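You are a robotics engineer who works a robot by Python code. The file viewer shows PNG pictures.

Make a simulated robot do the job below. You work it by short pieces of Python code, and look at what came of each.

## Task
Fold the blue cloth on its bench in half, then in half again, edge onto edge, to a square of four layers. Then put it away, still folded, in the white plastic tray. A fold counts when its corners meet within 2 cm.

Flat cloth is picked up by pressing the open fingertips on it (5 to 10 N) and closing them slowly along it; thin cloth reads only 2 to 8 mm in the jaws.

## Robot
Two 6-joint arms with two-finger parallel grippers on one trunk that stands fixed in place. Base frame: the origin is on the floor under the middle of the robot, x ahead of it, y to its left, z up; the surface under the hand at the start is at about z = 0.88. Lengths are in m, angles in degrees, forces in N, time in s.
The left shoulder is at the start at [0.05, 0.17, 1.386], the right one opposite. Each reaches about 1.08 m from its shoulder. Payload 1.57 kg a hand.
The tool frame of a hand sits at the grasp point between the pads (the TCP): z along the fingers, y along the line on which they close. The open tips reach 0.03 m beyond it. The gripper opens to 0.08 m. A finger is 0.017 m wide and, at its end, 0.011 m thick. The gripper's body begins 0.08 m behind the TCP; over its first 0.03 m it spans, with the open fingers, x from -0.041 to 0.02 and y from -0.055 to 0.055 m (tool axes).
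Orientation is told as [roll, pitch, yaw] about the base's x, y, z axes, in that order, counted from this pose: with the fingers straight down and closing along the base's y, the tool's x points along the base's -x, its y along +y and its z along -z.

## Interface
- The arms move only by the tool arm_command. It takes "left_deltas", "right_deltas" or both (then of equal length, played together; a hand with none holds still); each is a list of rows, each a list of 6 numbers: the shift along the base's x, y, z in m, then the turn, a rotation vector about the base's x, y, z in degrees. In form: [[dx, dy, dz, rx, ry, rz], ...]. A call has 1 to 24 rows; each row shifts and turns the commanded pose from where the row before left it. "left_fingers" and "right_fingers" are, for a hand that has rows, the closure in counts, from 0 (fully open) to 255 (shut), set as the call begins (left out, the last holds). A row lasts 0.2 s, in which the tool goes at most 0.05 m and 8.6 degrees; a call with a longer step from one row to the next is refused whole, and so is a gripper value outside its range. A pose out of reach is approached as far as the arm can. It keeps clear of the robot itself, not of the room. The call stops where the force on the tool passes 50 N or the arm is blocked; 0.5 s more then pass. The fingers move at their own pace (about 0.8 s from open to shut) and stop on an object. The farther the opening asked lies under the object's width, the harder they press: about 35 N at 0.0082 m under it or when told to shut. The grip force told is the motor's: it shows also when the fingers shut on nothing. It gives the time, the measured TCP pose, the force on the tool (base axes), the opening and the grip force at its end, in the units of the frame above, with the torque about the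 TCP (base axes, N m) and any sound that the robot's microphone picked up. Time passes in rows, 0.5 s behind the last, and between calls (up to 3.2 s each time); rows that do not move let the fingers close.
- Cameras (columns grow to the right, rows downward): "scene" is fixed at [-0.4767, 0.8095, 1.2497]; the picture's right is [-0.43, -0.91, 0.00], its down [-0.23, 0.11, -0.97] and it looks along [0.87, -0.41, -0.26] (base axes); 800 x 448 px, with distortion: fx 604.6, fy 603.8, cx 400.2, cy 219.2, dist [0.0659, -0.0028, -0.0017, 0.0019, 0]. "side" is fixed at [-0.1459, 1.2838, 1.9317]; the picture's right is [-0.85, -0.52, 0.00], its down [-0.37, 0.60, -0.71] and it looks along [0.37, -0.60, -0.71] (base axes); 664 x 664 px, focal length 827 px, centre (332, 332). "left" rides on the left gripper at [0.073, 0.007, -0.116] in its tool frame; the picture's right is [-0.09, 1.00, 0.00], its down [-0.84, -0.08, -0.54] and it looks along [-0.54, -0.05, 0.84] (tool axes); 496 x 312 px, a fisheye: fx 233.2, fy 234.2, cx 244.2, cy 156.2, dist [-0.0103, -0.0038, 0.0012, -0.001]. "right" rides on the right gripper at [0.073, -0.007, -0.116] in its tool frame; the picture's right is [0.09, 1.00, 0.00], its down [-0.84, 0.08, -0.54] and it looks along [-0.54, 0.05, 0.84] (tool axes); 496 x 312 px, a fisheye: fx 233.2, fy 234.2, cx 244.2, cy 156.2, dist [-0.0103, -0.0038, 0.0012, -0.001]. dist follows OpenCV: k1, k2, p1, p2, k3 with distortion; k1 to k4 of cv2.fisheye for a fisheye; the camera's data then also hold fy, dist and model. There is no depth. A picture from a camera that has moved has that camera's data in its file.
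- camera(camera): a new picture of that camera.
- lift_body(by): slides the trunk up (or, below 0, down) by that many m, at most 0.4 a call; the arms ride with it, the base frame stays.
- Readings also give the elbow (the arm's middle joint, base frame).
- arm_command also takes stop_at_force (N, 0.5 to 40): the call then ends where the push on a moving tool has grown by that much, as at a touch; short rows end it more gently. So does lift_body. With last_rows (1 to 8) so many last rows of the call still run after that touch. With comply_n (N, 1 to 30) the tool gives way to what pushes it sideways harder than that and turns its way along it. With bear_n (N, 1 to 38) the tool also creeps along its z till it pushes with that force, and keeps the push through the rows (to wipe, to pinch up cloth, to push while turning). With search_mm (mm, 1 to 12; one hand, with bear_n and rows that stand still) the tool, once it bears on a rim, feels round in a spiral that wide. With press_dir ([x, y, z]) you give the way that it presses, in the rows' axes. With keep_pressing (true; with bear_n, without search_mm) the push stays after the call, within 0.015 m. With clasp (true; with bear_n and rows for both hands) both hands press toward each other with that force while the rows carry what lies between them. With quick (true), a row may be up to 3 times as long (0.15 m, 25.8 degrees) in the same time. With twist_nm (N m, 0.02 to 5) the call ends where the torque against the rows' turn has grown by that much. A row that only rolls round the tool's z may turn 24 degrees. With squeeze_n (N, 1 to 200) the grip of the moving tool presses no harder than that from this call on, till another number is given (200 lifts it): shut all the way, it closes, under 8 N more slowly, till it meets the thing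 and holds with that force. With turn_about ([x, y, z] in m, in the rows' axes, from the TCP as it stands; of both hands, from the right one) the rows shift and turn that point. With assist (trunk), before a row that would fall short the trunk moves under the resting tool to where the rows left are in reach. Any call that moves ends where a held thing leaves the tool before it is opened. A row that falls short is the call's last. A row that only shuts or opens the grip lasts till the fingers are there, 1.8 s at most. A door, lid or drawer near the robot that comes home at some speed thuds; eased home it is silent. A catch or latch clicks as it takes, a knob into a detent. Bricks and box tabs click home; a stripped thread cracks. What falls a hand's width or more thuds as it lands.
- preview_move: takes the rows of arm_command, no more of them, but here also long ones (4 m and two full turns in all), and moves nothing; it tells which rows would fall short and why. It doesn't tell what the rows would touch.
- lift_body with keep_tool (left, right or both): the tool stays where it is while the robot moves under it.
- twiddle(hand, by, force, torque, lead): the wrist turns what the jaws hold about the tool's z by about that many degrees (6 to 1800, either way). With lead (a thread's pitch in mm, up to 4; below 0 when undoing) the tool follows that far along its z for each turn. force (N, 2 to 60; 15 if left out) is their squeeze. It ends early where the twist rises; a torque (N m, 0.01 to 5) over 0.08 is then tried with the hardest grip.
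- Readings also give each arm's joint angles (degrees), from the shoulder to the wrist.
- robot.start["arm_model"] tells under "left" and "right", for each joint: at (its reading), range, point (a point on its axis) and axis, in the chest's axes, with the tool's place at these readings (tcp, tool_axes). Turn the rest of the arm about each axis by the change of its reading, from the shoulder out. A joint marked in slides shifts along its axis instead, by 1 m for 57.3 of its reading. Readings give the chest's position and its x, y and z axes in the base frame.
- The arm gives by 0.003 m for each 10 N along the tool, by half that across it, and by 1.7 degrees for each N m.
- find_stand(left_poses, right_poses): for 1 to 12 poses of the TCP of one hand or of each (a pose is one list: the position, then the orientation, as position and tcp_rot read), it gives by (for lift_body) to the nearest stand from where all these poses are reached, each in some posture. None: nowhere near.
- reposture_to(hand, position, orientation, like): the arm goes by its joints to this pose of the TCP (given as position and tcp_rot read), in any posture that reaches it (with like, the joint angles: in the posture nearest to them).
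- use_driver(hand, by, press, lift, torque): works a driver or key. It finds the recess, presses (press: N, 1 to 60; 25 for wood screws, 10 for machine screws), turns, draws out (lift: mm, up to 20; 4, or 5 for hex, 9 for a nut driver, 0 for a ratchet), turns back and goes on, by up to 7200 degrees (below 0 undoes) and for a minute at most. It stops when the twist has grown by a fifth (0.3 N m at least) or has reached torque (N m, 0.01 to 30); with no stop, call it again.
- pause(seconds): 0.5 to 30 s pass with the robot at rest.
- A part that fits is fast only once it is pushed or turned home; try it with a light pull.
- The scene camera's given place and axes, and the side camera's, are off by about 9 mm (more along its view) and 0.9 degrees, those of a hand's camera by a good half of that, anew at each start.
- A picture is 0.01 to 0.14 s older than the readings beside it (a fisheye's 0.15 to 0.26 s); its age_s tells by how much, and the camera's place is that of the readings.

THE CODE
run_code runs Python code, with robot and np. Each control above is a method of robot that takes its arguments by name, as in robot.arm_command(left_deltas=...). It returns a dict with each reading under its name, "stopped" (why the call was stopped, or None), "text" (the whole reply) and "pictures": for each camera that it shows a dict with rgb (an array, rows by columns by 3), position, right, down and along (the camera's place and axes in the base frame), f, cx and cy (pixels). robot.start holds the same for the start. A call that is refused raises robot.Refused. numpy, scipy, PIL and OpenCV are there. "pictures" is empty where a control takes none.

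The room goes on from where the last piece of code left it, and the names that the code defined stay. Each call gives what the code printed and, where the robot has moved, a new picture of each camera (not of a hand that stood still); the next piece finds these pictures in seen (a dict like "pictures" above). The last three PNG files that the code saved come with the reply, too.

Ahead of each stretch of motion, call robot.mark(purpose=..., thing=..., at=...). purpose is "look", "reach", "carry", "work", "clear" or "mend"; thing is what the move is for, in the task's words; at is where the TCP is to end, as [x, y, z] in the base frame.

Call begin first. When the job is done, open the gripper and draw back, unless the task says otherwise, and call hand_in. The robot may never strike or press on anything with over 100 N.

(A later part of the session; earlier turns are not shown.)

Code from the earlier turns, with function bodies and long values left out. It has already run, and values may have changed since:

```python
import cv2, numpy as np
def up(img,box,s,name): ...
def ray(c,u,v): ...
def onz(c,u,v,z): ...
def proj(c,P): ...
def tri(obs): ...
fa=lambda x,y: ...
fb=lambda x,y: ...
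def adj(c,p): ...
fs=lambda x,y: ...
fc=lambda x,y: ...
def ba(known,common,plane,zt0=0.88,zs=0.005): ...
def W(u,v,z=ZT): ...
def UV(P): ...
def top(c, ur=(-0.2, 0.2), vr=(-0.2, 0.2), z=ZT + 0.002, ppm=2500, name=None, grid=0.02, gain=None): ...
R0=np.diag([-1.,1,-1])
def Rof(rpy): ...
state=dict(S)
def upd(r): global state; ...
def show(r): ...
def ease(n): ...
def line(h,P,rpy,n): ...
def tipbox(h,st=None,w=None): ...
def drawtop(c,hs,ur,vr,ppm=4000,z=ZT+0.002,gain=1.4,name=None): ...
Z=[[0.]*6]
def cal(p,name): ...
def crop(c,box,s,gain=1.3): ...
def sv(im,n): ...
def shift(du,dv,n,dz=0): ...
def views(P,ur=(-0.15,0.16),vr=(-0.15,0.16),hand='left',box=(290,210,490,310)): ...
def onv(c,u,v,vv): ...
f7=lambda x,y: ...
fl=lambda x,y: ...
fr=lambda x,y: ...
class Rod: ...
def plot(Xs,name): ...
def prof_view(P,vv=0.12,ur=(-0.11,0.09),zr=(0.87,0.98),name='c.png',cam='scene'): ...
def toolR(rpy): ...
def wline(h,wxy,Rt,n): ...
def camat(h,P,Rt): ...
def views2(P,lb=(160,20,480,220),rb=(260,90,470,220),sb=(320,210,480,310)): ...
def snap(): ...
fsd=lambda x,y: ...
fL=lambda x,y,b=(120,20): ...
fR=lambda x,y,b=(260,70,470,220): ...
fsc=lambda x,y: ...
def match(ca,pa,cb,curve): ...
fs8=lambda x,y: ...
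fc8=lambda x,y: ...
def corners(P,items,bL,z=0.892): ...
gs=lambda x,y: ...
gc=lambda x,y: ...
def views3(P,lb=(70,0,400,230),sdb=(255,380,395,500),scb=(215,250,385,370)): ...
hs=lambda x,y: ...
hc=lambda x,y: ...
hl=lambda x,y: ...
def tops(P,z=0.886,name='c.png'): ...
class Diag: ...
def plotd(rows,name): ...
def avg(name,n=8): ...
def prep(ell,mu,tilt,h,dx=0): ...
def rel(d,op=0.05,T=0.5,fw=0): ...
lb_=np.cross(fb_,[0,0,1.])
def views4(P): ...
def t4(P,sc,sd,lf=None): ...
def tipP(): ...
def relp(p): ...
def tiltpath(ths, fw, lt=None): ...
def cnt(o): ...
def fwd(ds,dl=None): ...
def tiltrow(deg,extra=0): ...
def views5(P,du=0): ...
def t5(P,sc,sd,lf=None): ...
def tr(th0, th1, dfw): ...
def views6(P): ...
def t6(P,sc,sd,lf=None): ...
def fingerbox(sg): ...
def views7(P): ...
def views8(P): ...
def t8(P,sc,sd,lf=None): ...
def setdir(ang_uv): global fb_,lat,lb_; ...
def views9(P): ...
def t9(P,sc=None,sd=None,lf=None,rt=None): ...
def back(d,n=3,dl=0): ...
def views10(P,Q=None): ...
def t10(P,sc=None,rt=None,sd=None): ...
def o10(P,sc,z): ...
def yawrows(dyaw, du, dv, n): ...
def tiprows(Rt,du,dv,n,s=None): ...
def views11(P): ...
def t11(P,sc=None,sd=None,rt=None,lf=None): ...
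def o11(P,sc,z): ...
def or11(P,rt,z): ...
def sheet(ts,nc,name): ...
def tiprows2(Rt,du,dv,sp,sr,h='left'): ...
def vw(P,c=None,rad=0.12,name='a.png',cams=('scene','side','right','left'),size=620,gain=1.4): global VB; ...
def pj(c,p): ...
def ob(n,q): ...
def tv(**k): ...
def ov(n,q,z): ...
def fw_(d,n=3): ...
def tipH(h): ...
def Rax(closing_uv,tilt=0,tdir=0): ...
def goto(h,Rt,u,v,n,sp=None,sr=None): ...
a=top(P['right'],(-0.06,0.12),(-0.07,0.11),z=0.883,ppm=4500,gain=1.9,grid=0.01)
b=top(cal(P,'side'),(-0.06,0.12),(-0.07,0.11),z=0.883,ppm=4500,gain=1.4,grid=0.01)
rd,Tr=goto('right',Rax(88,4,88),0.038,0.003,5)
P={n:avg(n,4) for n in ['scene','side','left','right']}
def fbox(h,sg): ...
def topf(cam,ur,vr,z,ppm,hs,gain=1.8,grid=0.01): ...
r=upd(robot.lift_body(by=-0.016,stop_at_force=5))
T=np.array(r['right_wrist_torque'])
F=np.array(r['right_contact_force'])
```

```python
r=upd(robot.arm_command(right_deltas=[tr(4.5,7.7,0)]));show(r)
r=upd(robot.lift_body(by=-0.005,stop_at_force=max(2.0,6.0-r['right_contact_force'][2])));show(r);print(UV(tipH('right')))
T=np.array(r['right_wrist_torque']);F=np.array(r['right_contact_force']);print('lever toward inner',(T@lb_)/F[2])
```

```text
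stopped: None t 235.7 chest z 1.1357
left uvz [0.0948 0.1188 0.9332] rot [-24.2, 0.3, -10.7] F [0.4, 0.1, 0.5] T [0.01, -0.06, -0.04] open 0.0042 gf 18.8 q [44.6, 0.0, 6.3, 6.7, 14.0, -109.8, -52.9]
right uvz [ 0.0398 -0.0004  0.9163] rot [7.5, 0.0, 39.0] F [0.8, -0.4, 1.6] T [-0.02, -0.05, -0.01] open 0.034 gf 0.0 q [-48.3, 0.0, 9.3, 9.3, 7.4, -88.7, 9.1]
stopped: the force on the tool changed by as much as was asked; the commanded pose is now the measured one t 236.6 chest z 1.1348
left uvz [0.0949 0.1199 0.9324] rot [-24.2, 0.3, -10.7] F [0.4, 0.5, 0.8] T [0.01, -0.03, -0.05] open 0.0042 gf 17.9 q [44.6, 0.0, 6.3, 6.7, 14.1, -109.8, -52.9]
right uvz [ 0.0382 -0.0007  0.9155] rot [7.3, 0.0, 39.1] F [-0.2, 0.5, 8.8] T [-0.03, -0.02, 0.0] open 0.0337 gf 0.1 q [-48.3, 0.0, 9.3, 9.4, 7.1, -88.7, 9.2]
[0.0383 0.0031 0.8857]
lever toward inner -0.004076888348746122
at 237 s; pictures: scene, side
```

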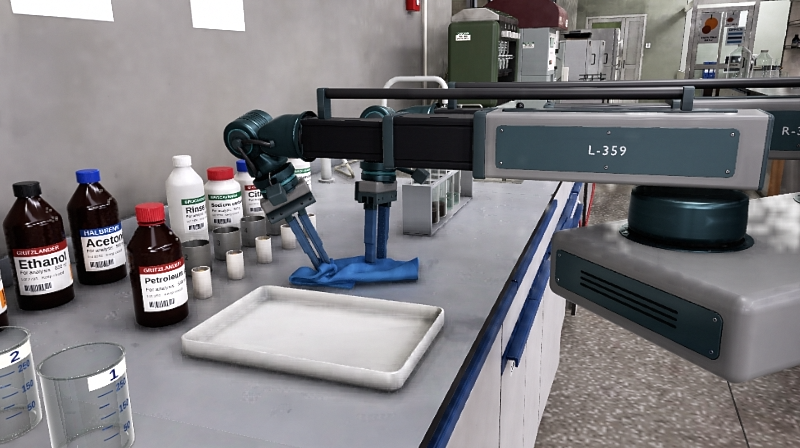

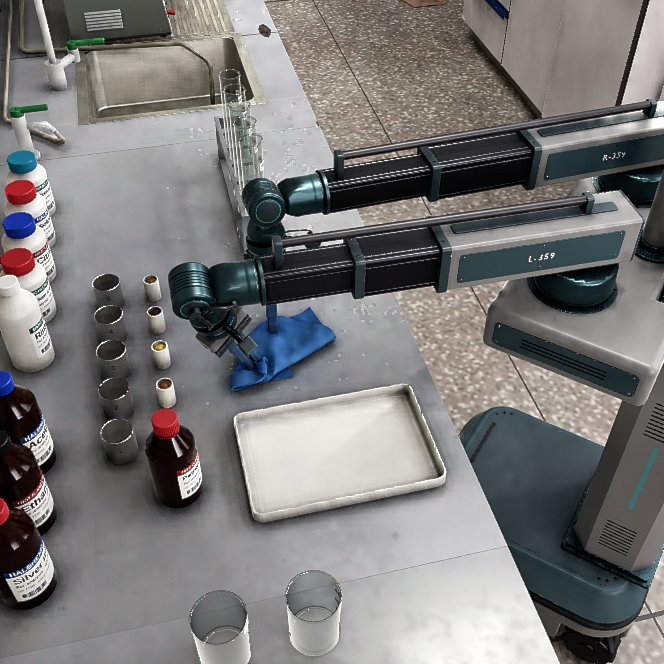

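```python
r=upd(robot.arm_command(right_deltas=Z*3,right_fingers=255,squeeze_n=7));show(r)
if r['right_contact_force'][2]>12:
    r=upd(robot.lift_body(by=0.001));show(r)
r=upd(robot.arm_command(right_deltas=Z*2,right_fingers=255,squeeze_n=22));show(r)
P={n:avg(n,4) for n in ['scene','side','left','right']}
vw(P,W(0.04,0.01,0.89),0.08,size=620)
```

```text
stopped: None t 239.8 chest z 1.1348
left uvz [0.0948 0.1197 0.9322] rot [-24.2, 0.3, -10.7] F [0.9, -0.4, 0.1] T [-0.02, 0.01, -0.04] open 0.0042 gf 19.2 q [44.6, 0.0, 6.3, 6.7, 14.1, -109.8, -52.9]
right uvz [0.0385 0.001  0.9149] rot [7.9, -0.2, 39.4] F [-1.9, 0.4, 5.6] T [0.1, 0.03, 0.02] open 0.0107 gf 4.3 q [-48.2, 0.0, 9.3, 9.3, 7.8, -88.6, 8.8]
stopped: None t 240.9 chest z 1.1348
left uvz [0.0948 0.1197 0.9323] rot [-24.2, 0.3, -10.7] F [0.1, -0.3, 0.8] T [0.01, 0.01, -0.06] open 0.0042 gf 18.2 q [44.6, 0.0, 6.3, 6.7, 14.1, -109.8, -52.9]
right uvz [0.0387 0.0011 0.915 ] rot [7.8, 0.0, 39.2] F [-2.0, -0.1, 6.3] T [0.12, 0.09, 0.05] open 0.0066 gf 20.3 q [-48.2, 0.0, 9.3, 9.4, 7.8, -88.7, 8.9]
at 241 s; pictures: scene, right, side, a.png
```

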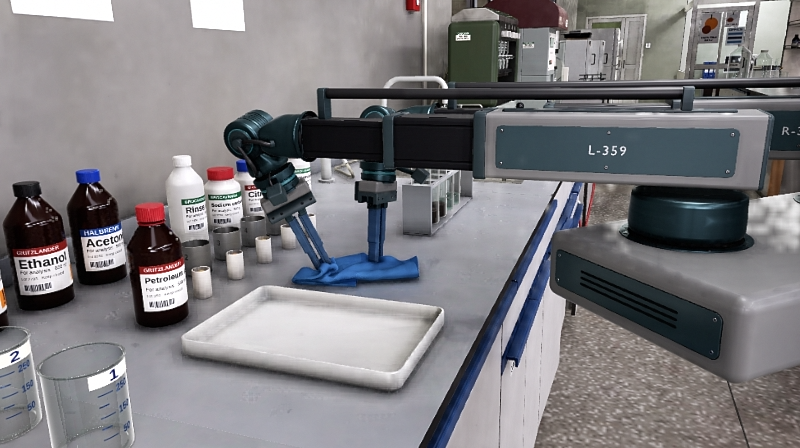

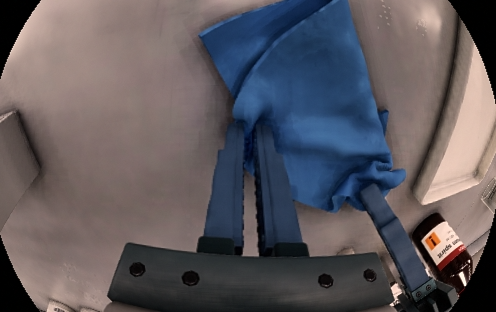

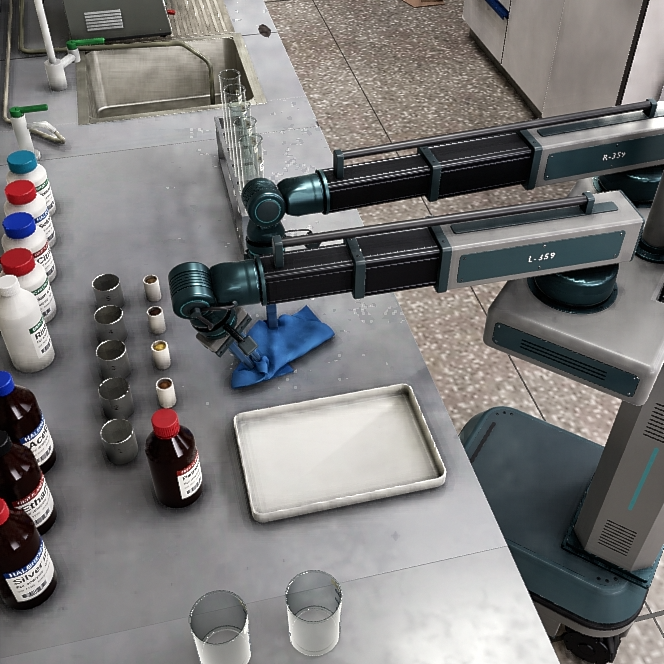

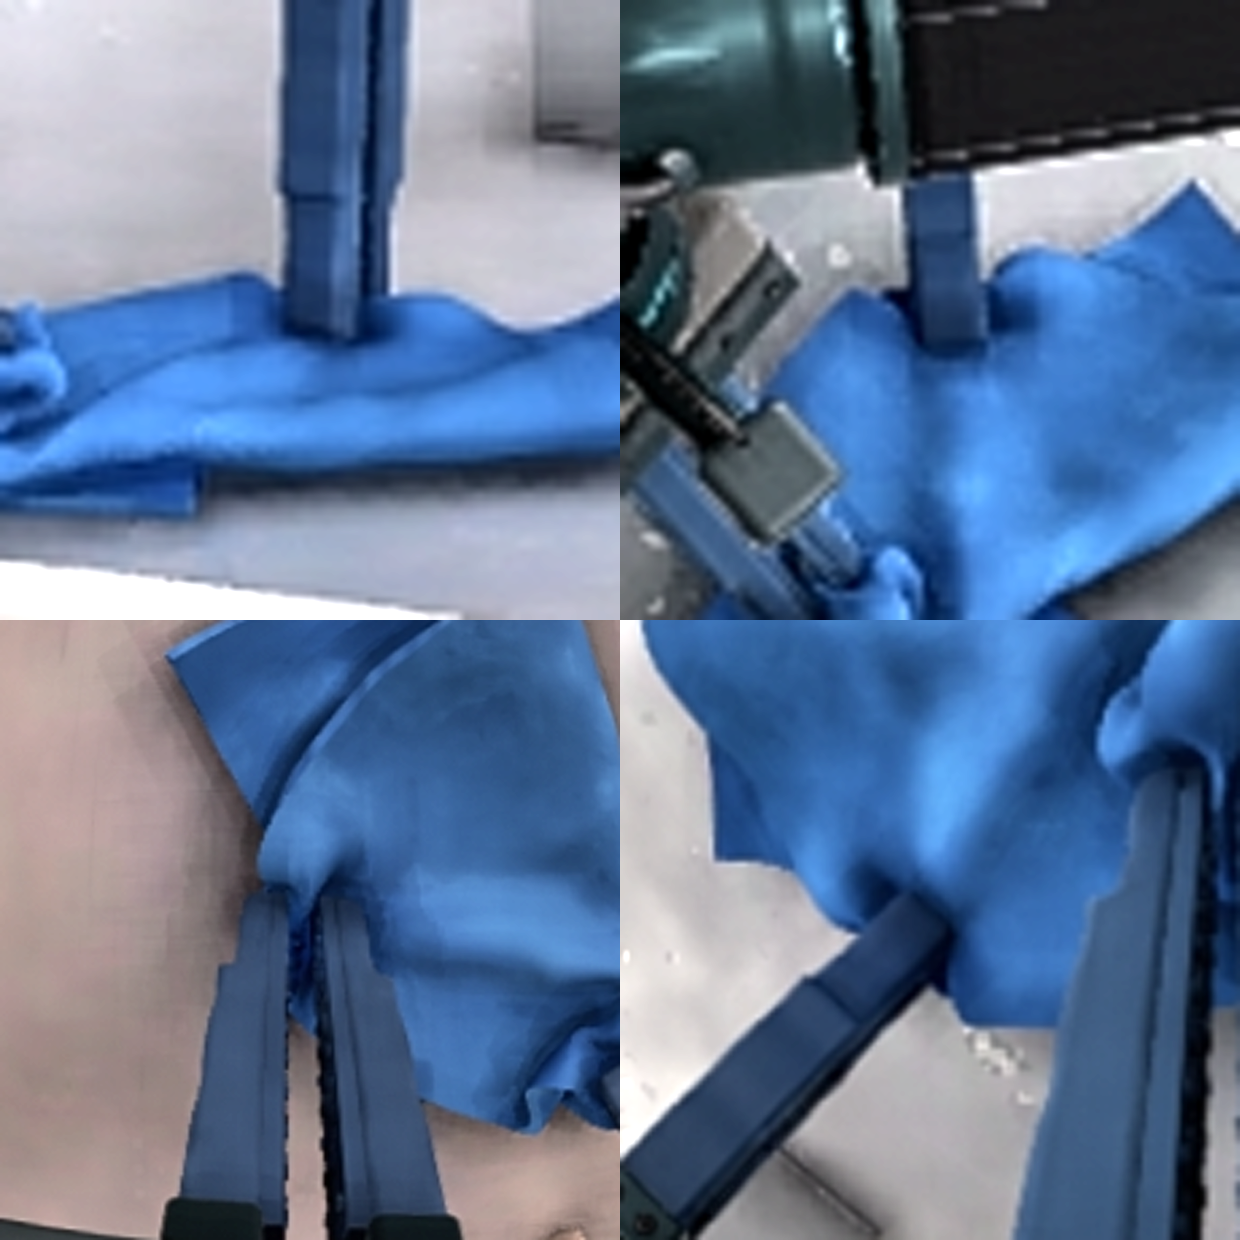

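```python
robot.mark(purpose="mend",thing="blue cloth",at=[float(x) for x in W(0.038,0.001,1.17)])
r=upd(robot.lift_body(by=0.12));show(r)
P={n:avg(n,3) for n in ['scene','side','left','right']}
vw(P,W(0.05,0.05,0.95),0.16,size=700)
```

```text
stopped: None t 242.8 chest z 1.2538
left uvz [0.0961 0.1178 1.0514] rot [-24.2, 0.3, -10.7] F [1.1, 1.2, -0.3] T [-0.02, -0.01, -0.03] open 0.0042 gf 18.1 q [44.5, 0.0, 6.3, 6.7, 14.1, -109.8, -52.9]
right uvz [ 0.04   -0.0011  1.0343] rot [7.5, 0.0, 39.2] F [0.5, -0.4, 0.6] T [-0.02, -0.01, 0.03] open 0.0066 gf 19.1 q [-48.2, 0.0, 9.3, 9.4, 7.5, -88.7, 9.0]
at 243 s; pictures: scene, right, left, side, a.png
```

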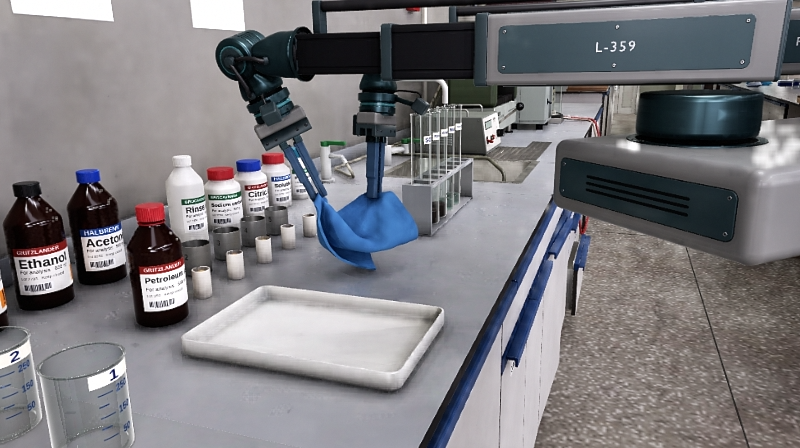

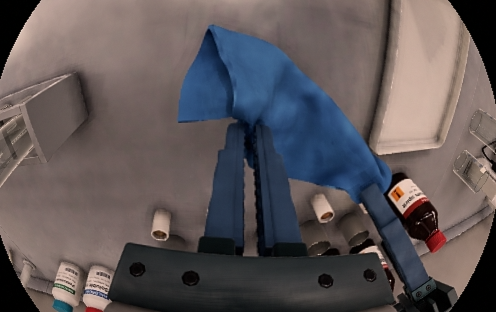

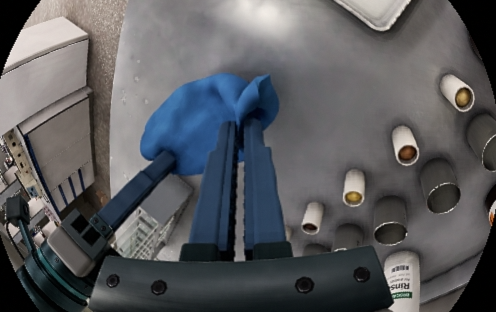

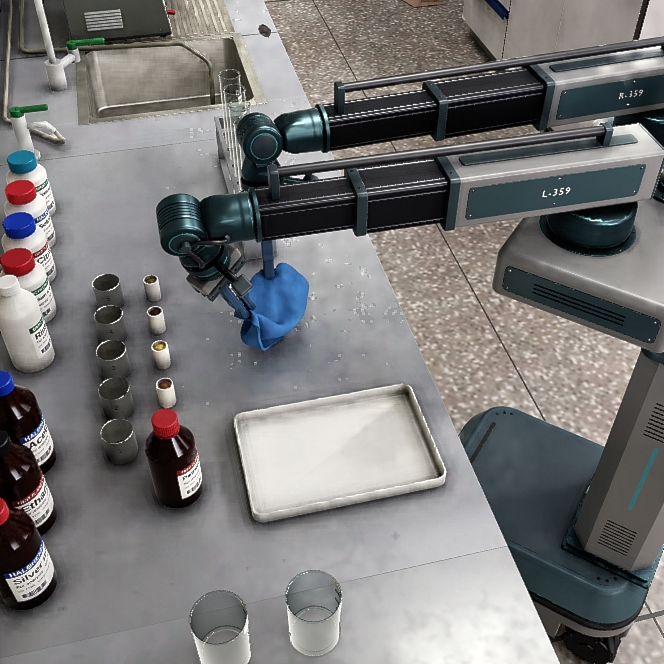

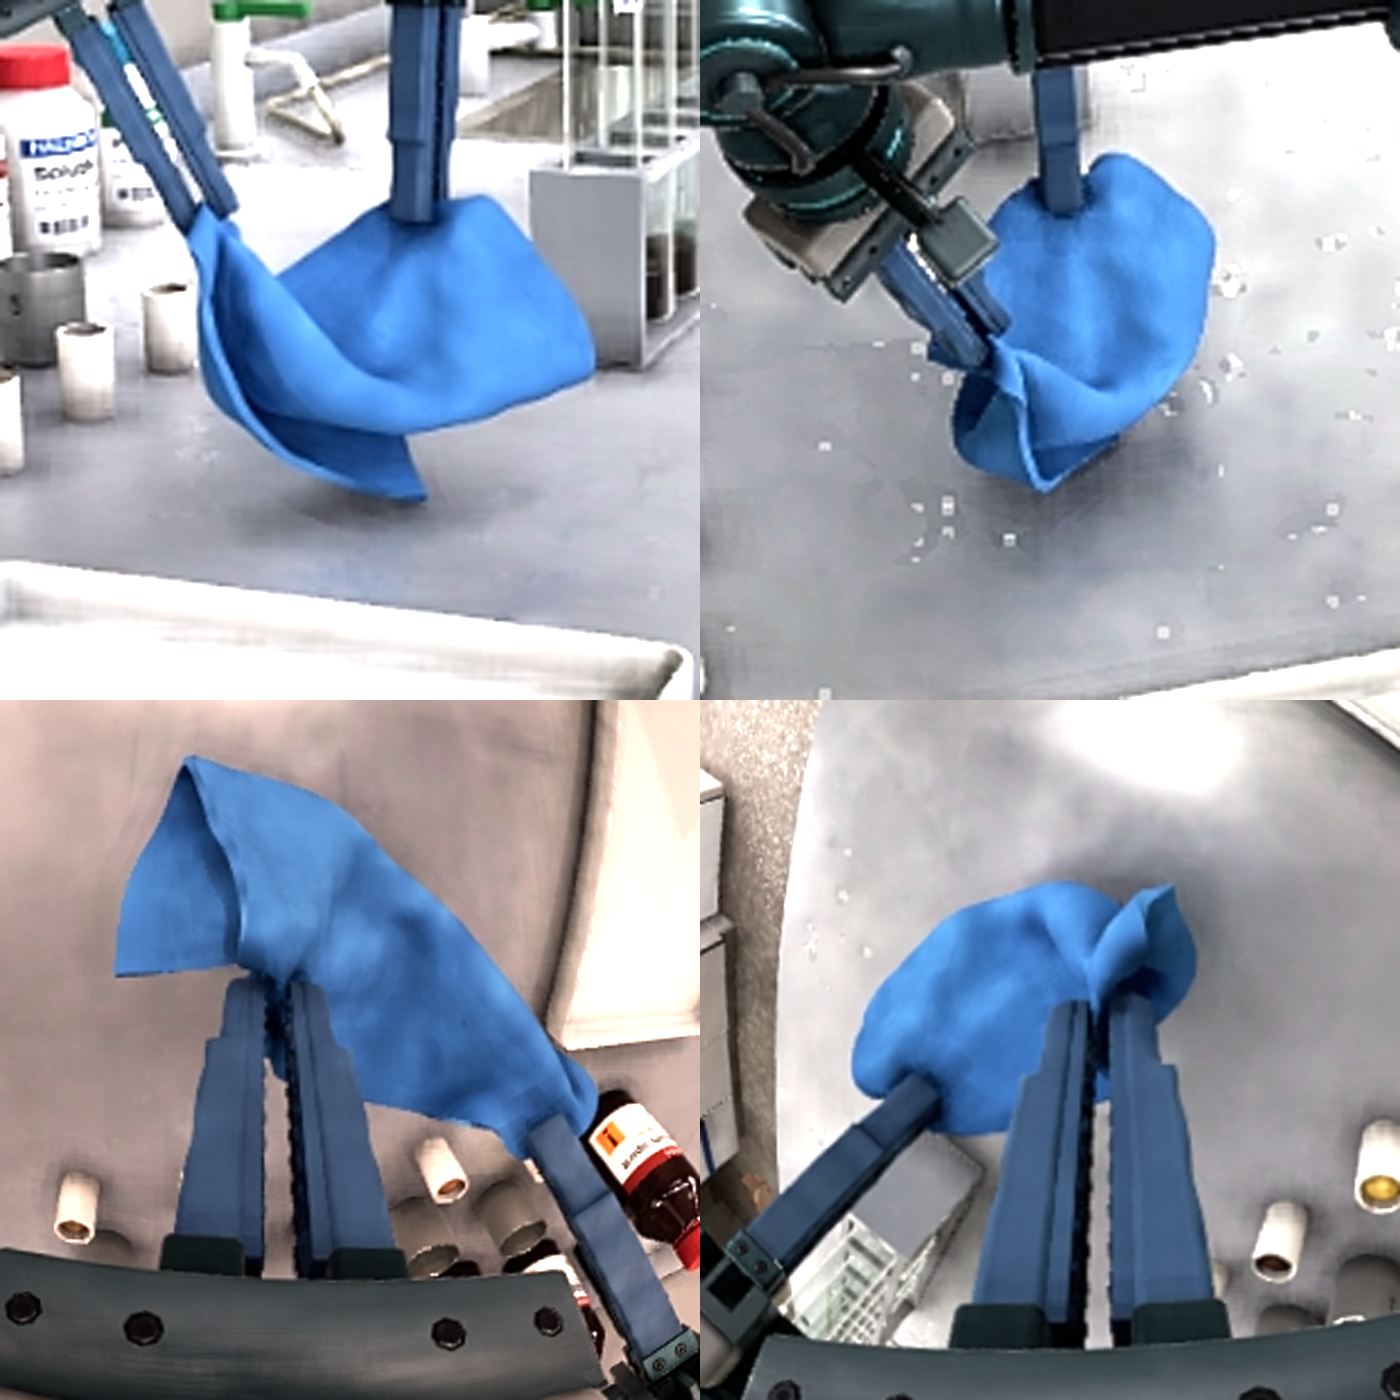

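```python
r=upd(robot.lift_body(by=-0.085));show(r)
Pm={n:avg(n,3) for n in ['scene','side','left','right']}
r=upd(robot.arm_command(right_deltas=Z,right_fingers=cnt(0.0107)));show(r)
r=upd(robot.arm_command(right_deltas=Z,right_fingers=255,squeeze_n=22));show(r)
P={n:avg(n,3) for n in ['scene','side','left','right']}
vw(Pm,W(0.04,0.02,0.9),0.11,size=500,name='b.png');vw(P,W(0.04,0.02,0.9),0.11,size=500)
```

```text
stopped: None t 244.7 chest z 1.1699
left uvz [0.0953 0.1197 0.9679] rot [-24.2, 0.3, -10.7] F [-0.2, -0.4, 0.7] T [0.0, 0.01, -0.02] open 0.0042 gf 18.4 q [44.6, 0.0, 6.3, 6.7, 14.0, -109.8, -52.9]
right uvz [ 0.0383 -0.0008  0.9504] rot [7.5, 0.0, 39.2] F [0.5, -0.3, -0.1] T [0.04, -0.02, 0.0] open 0.0066 gf 19.1 q [-48.2, 0.0, 9.3, 9.3, 7.5, -88.7, 9.0]
stopped: None t 246.3 chest z 1.1699
left uvz [0.0956 0.1197 0.9677] rot [-24.2, 0.3, -10.7] F [-0.5, 0.8, 0.3] T [-0.01, 0.0, -0.05] open 0.0042 gf 19.0 q [44.6, 0.0, 6.3, 6.7, 14.0, -109.8, -52.9]
right uvz [ 0.0402 -0.0009  0.9508] rot [7.7, 0.3, 39.2] F [0.4, -0.7, 0.8] T [-0.01, -0.01, -0.02] open 0.0106 gf 1.1 q [-48.2, 0.0, 9.4, 9.4, 7.5, -89.0, 9.0]
stopped: None t 247.6 chest z 1.1699
left uvz [0.0955 0.1197 0.9677] rot [-24.2, 0.3, -10.7] F [0.1, 0.1, 0.1] T [0.03, 0.0, -0.04] open 0.0042 gf 18.3 q [44.6, 0.0, 6.3, 6.7, 14.0, -109.8, -52.9]
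right uvz [ 0.0401 -0.0006  0.9507] rot [7.4, 0.1, 39.1] F [-0.5, 1.0, -1.1] T [0.03, 0.02, 0.0] open 0.0053 gf 21.2 q [-48.3, 0.0, 9.3, 9.4, 7.3, -88.9, 9.0]
at 248 s; pictures: scene, right, left, side, b.png, a.png
```

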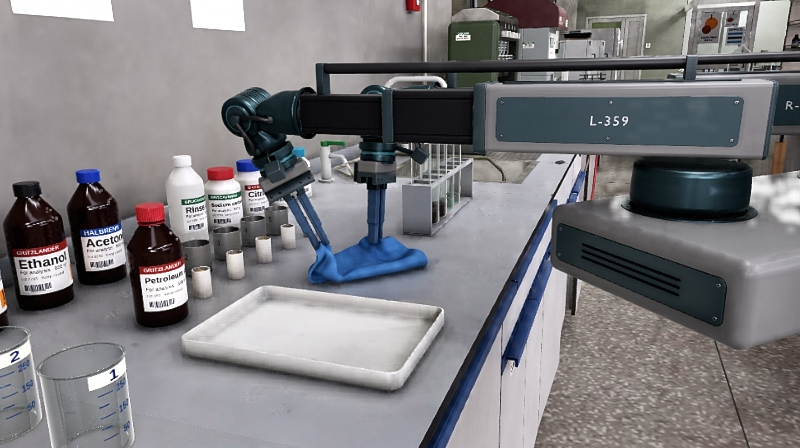

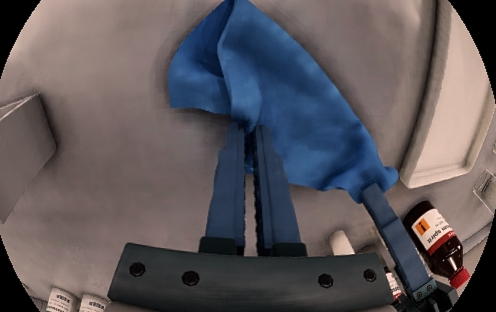

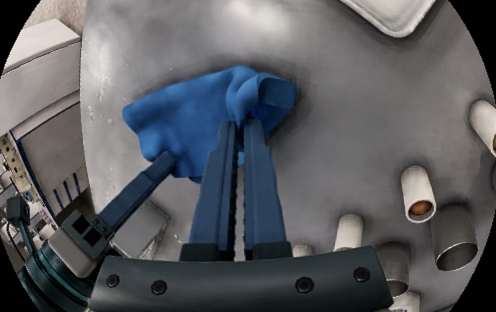

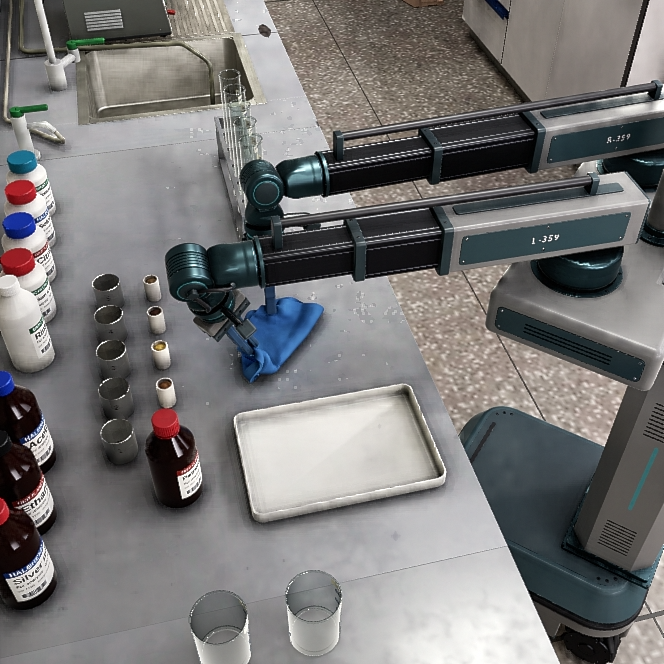

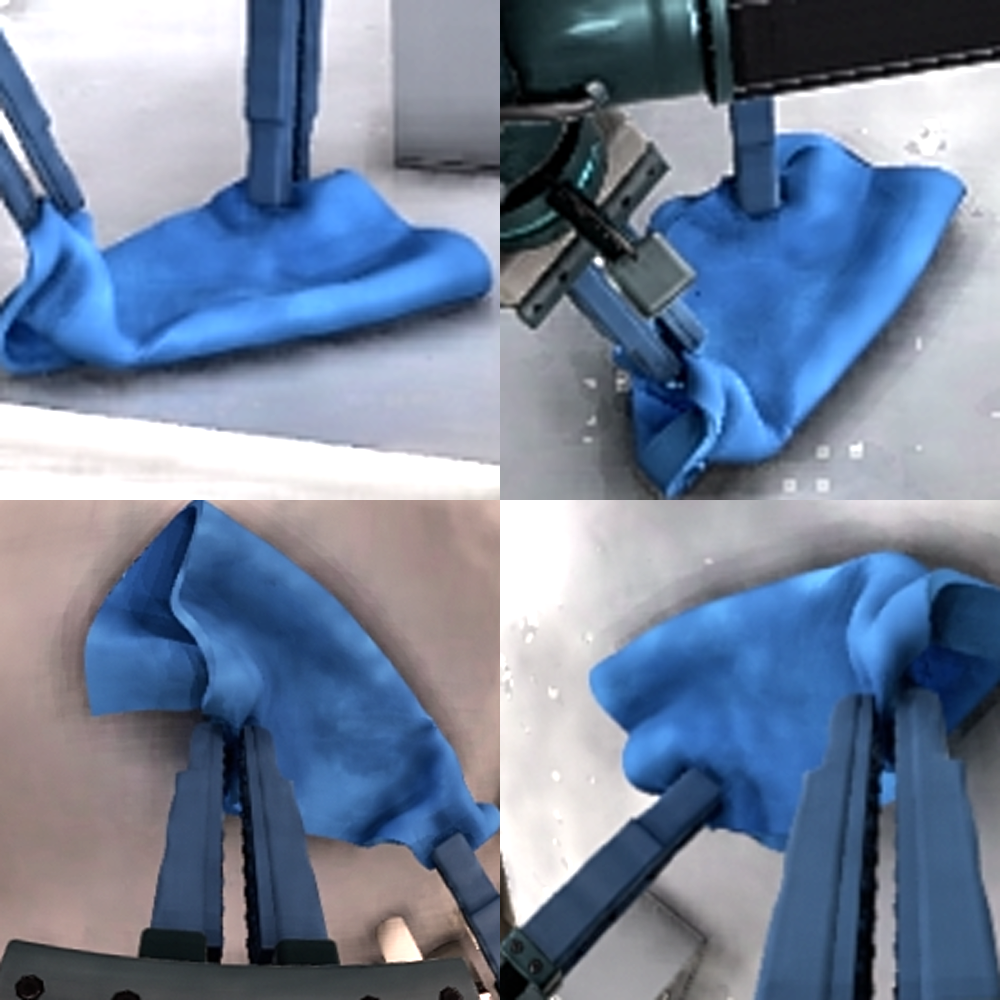

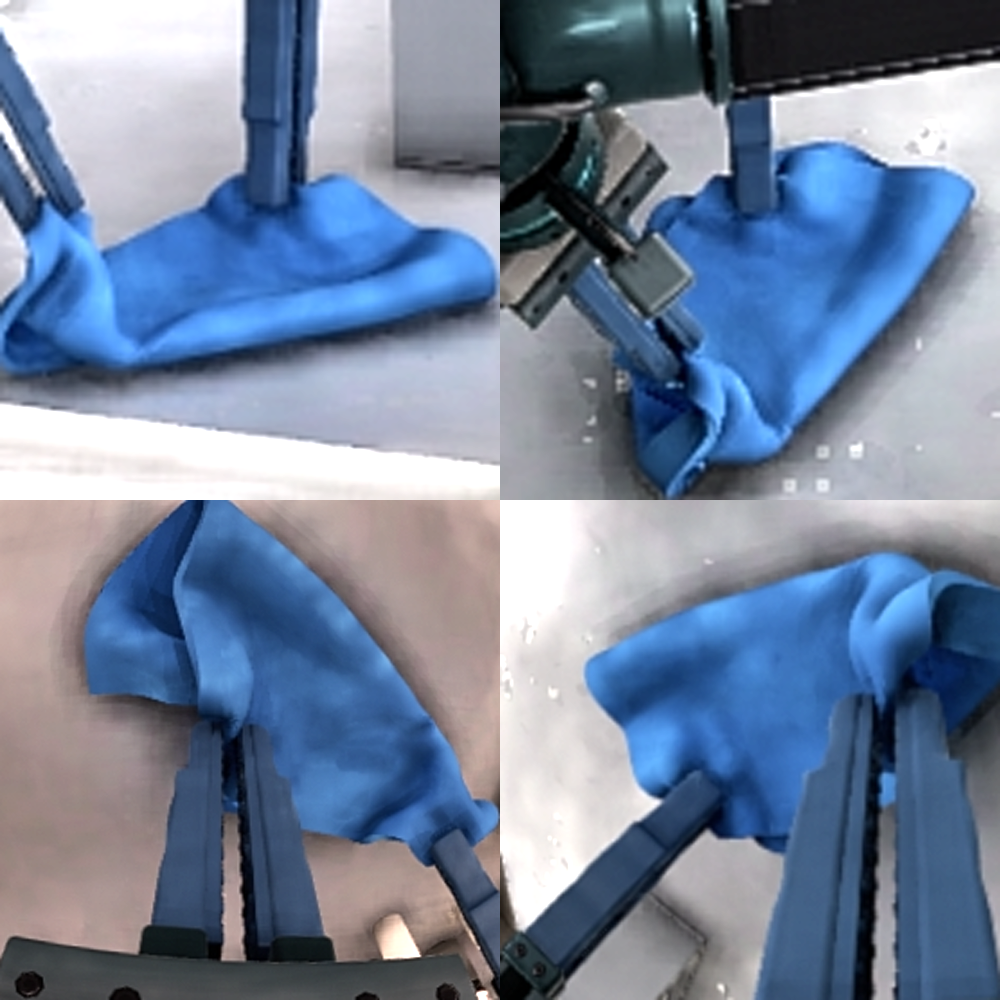

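```python
r=upd(robot.lift_body(by=0.205));show(r);print(UV(tipH('left')),UV(tipH('right')))
P={n:avg(n,3) for n in ['scene','side','left','right']}
vw(P,W(0.05,0.05,1.02),0.19,size=700)
```

```text
stopped: None t 250.5 chest z 1.374
left uvz [0.0961 0.1191 1.1712] rot [-24.2, 0.3, -10.7] F [0.4, 0.5, 0.9] T [0.02, -0.02, -0.02] open 0.0042 gf 18.8 q [44.6, 0.0, 6.3, 6.7, 14.1, -109.8, -52.9]
right uvz [ 0.0379 -0.0015  1.1555] rot [7.4, 0.1, 39.1] F [-0.5, 0.6, -1.3] T [0.02, -0.02, 0.01] open 0.0053 gf 21.7 q [-48.3, 0.0, 9.3, 9.3, 7.3, -88.9, 9.0]
[0.0863 0.1117 1.1438] [0.038  0.0023 1.1257]
at 252 s; pictures: scene, right, left, side, a.png
```

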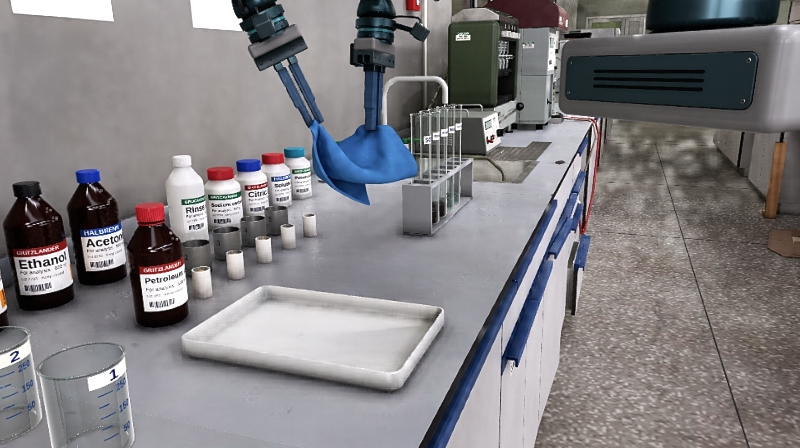

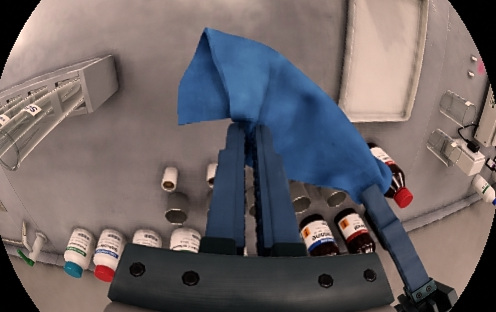

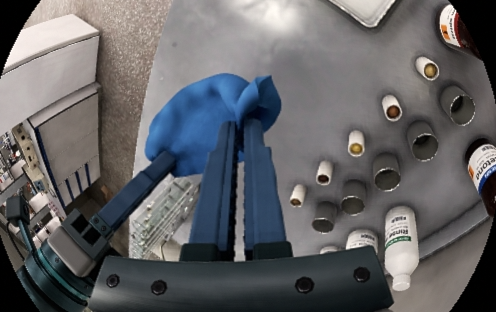

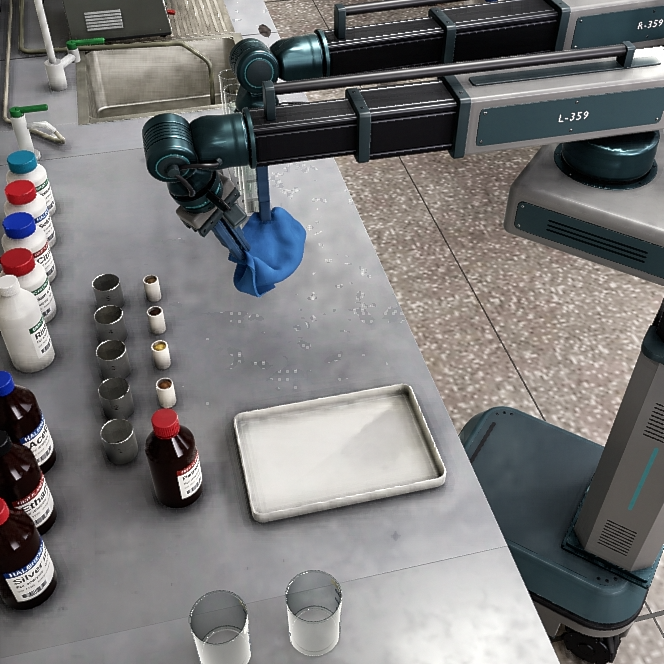

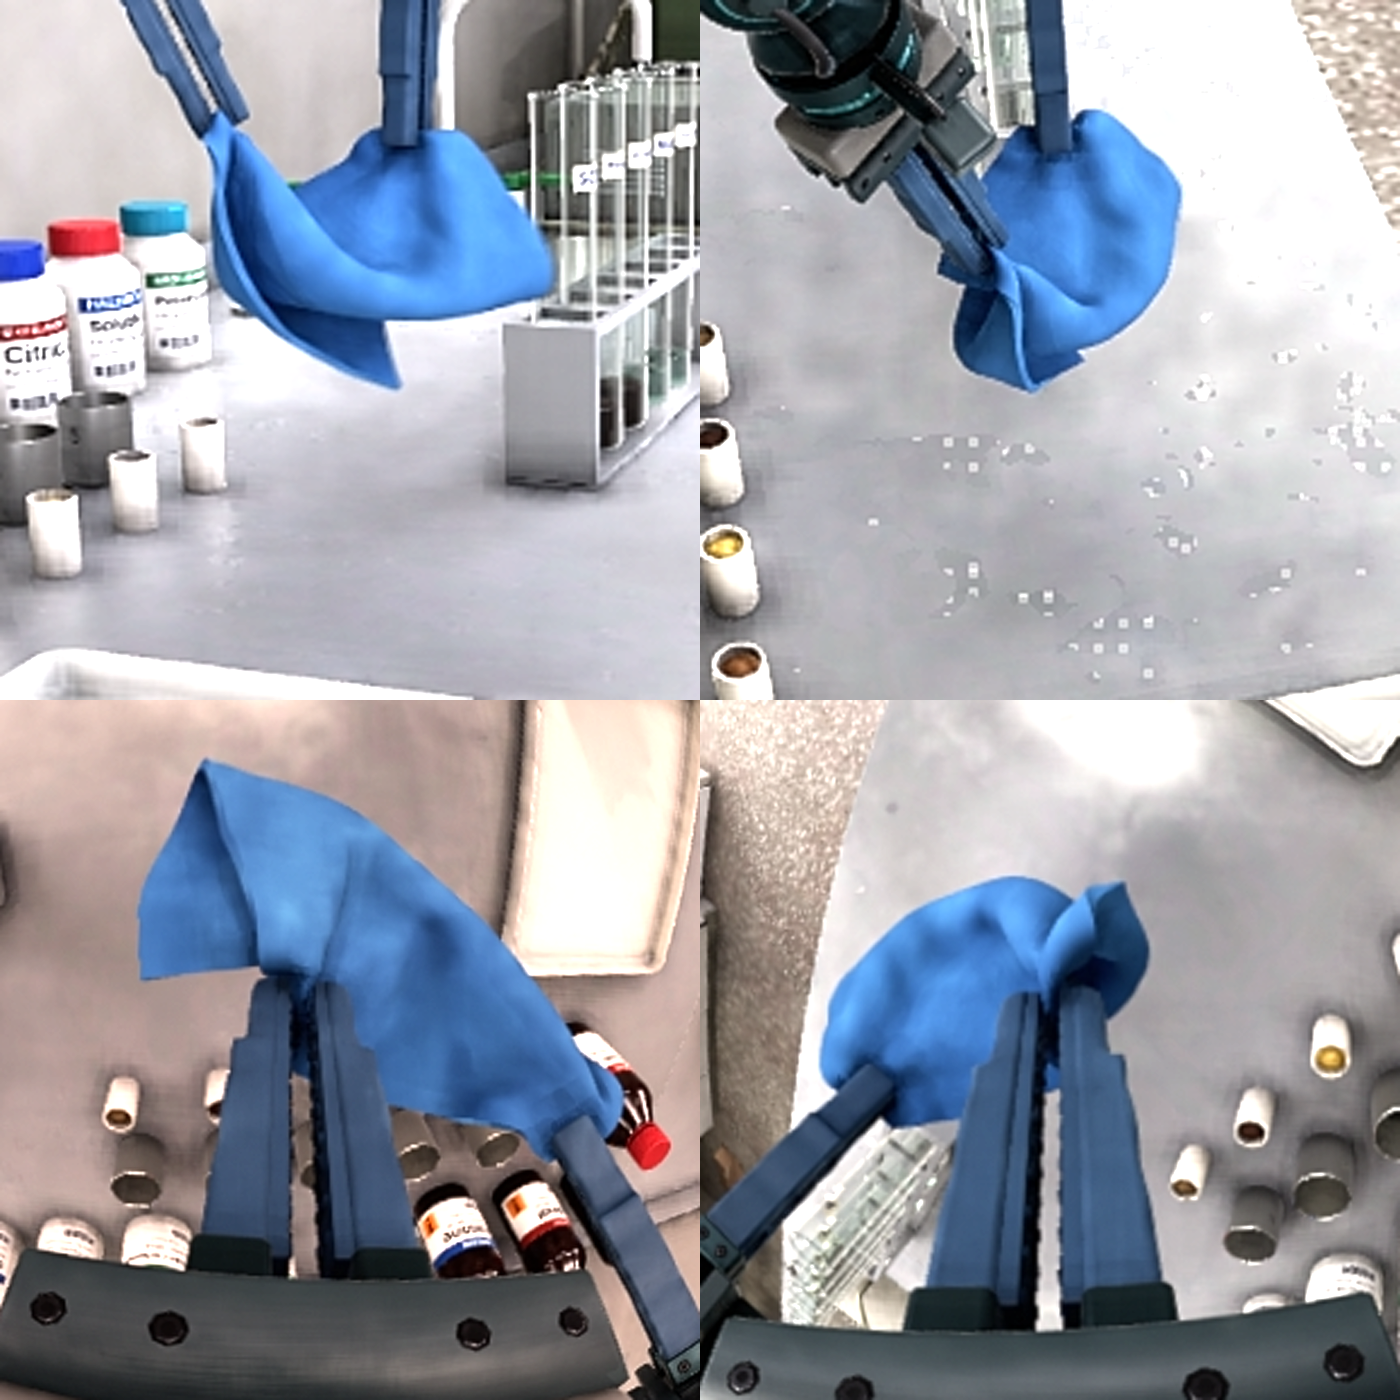

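```python
r=upd(robot.arm_command(right_deltas=Z*4,right_fingers=255,squeeze_n=1));show(r)
P={n:avg(n,2) for n in ['scene','side','left','right']}
vw(P,W(0.05,0.05,1.02),0.19,size=600)
sv(crop(P['right'],(200,80,300,190),9,2.2),'c.png')
```

```text
stopped: None t 253.5 chest z 1.3741
left uvz [0.0959 0.1193 1.1713] rot [-24.2, 0.3, -10.7] F [0.4, 0.3, 0.1] T [0.02, -0.05, -0.04] open 0.0042 gf 18.9 q [44.6, 0.0, 6.3, 6.7, 14.1, -109.8, -52.9]
right uvz [ 0.0389 -0.001   1.1556] rot [7.7, 0.0, 39.2] F [-0.7, -0.1, 0.0] T [0.0, -0.02, -0.04] open 0.0076 gf 4.4 q [-48.3, 0.0, 9.3, 9.3, 7.5, -88.8, 8.9]
at 254 s; pictures: scene, side, a.png, c.png
```

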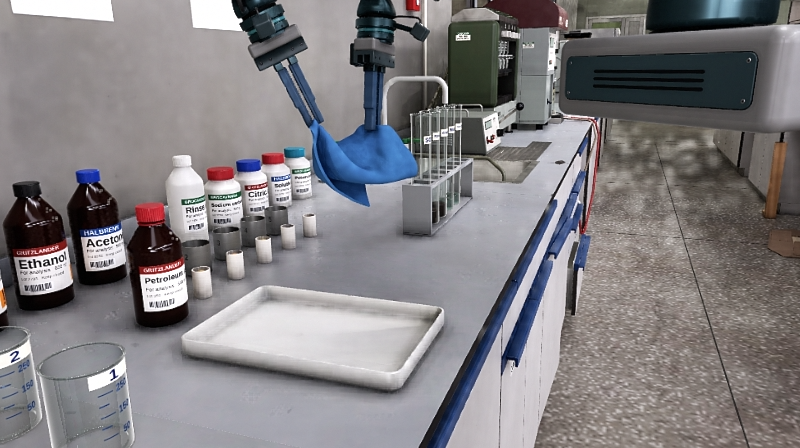

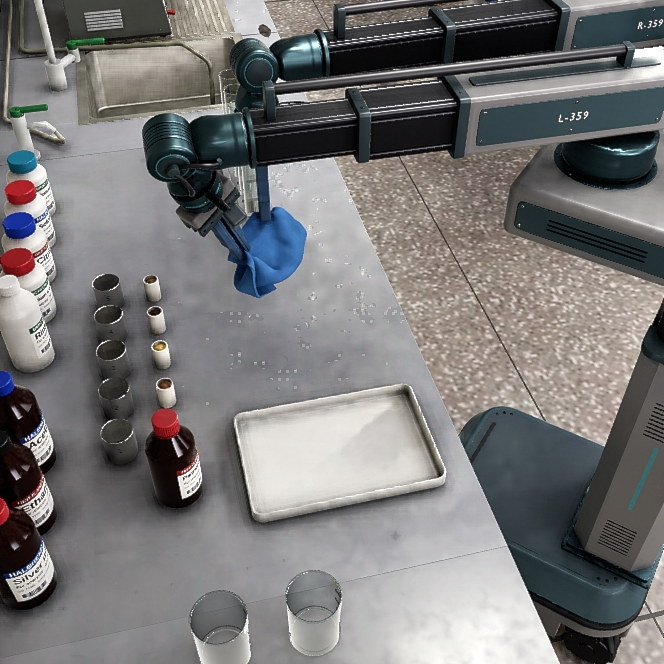

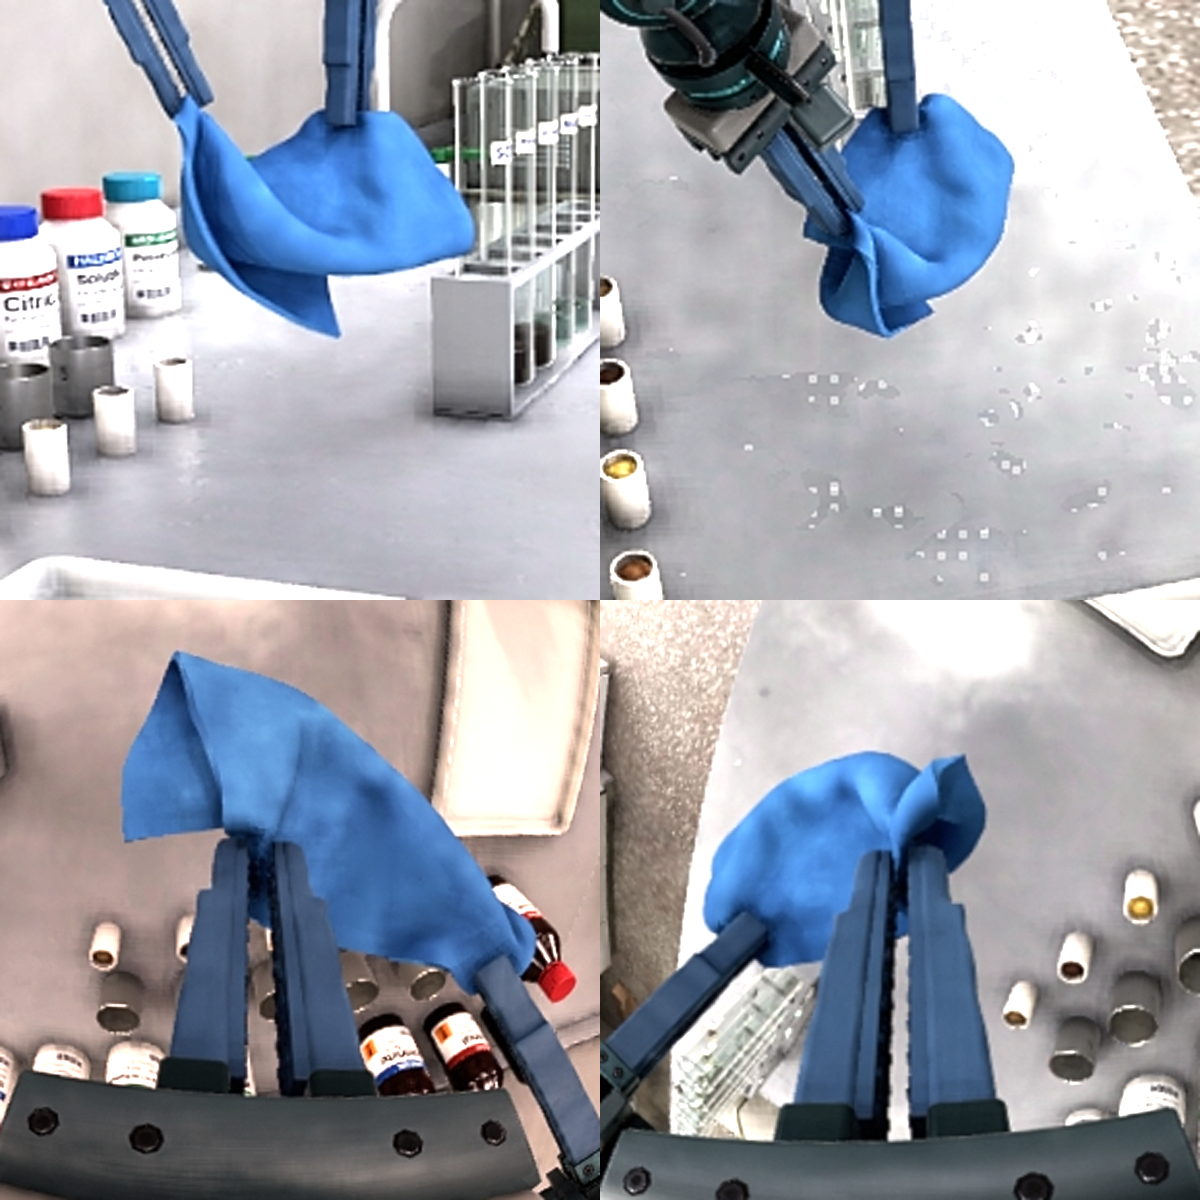

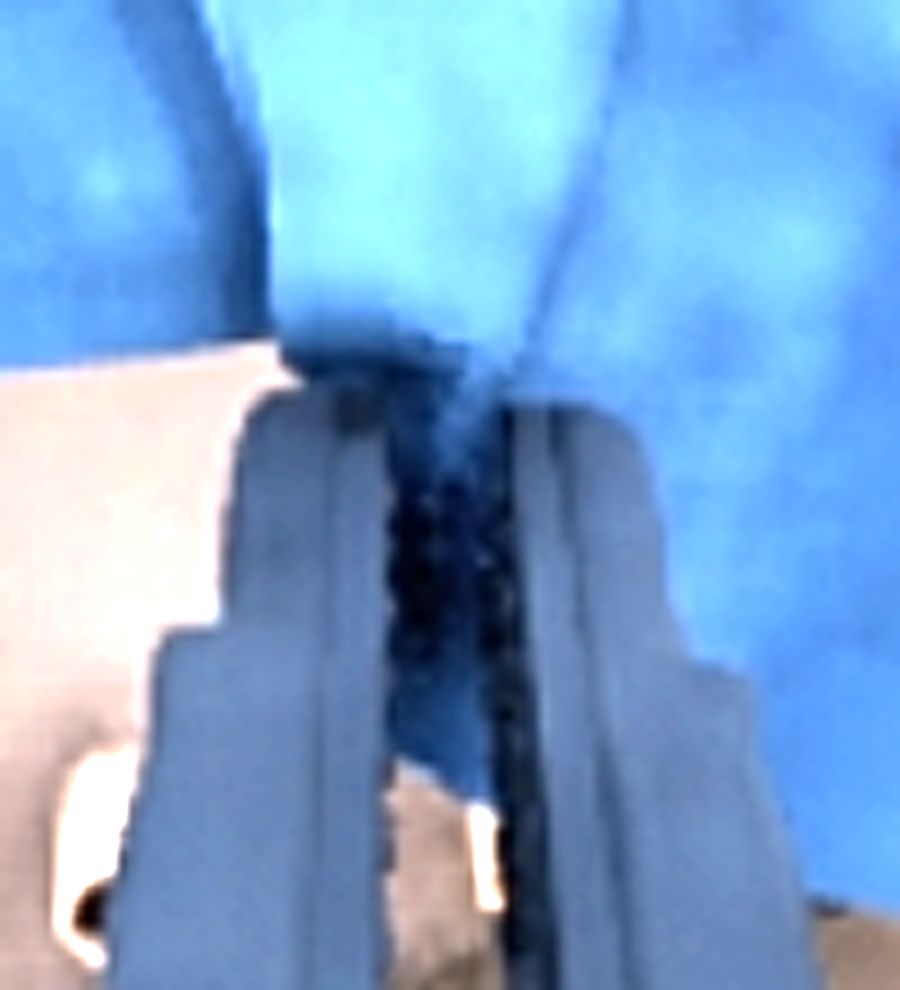

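```python
r=upd(robot.arm_command(right_deltas=Z,right_fingers=255,squeeze_n=22));print(r['right_opening'],r['right_finger_force'])
o=r['right_opening']+0.0033
r=upd(robot.arm_command(right_deltas=Z*2,right_fingers=cnt(o)));print(cnt(o),r['right_opening'],r['right_finger_force'])
P={n:avg(n,1) for n in ['scene','side','left','right']}
vw(P,W(0.05,0.05,1.02),0.19,size=500)
```

```text
0.0056 20.3
227 0.0088 1.1
at 256 s; pictures: scene, side, a.png
```

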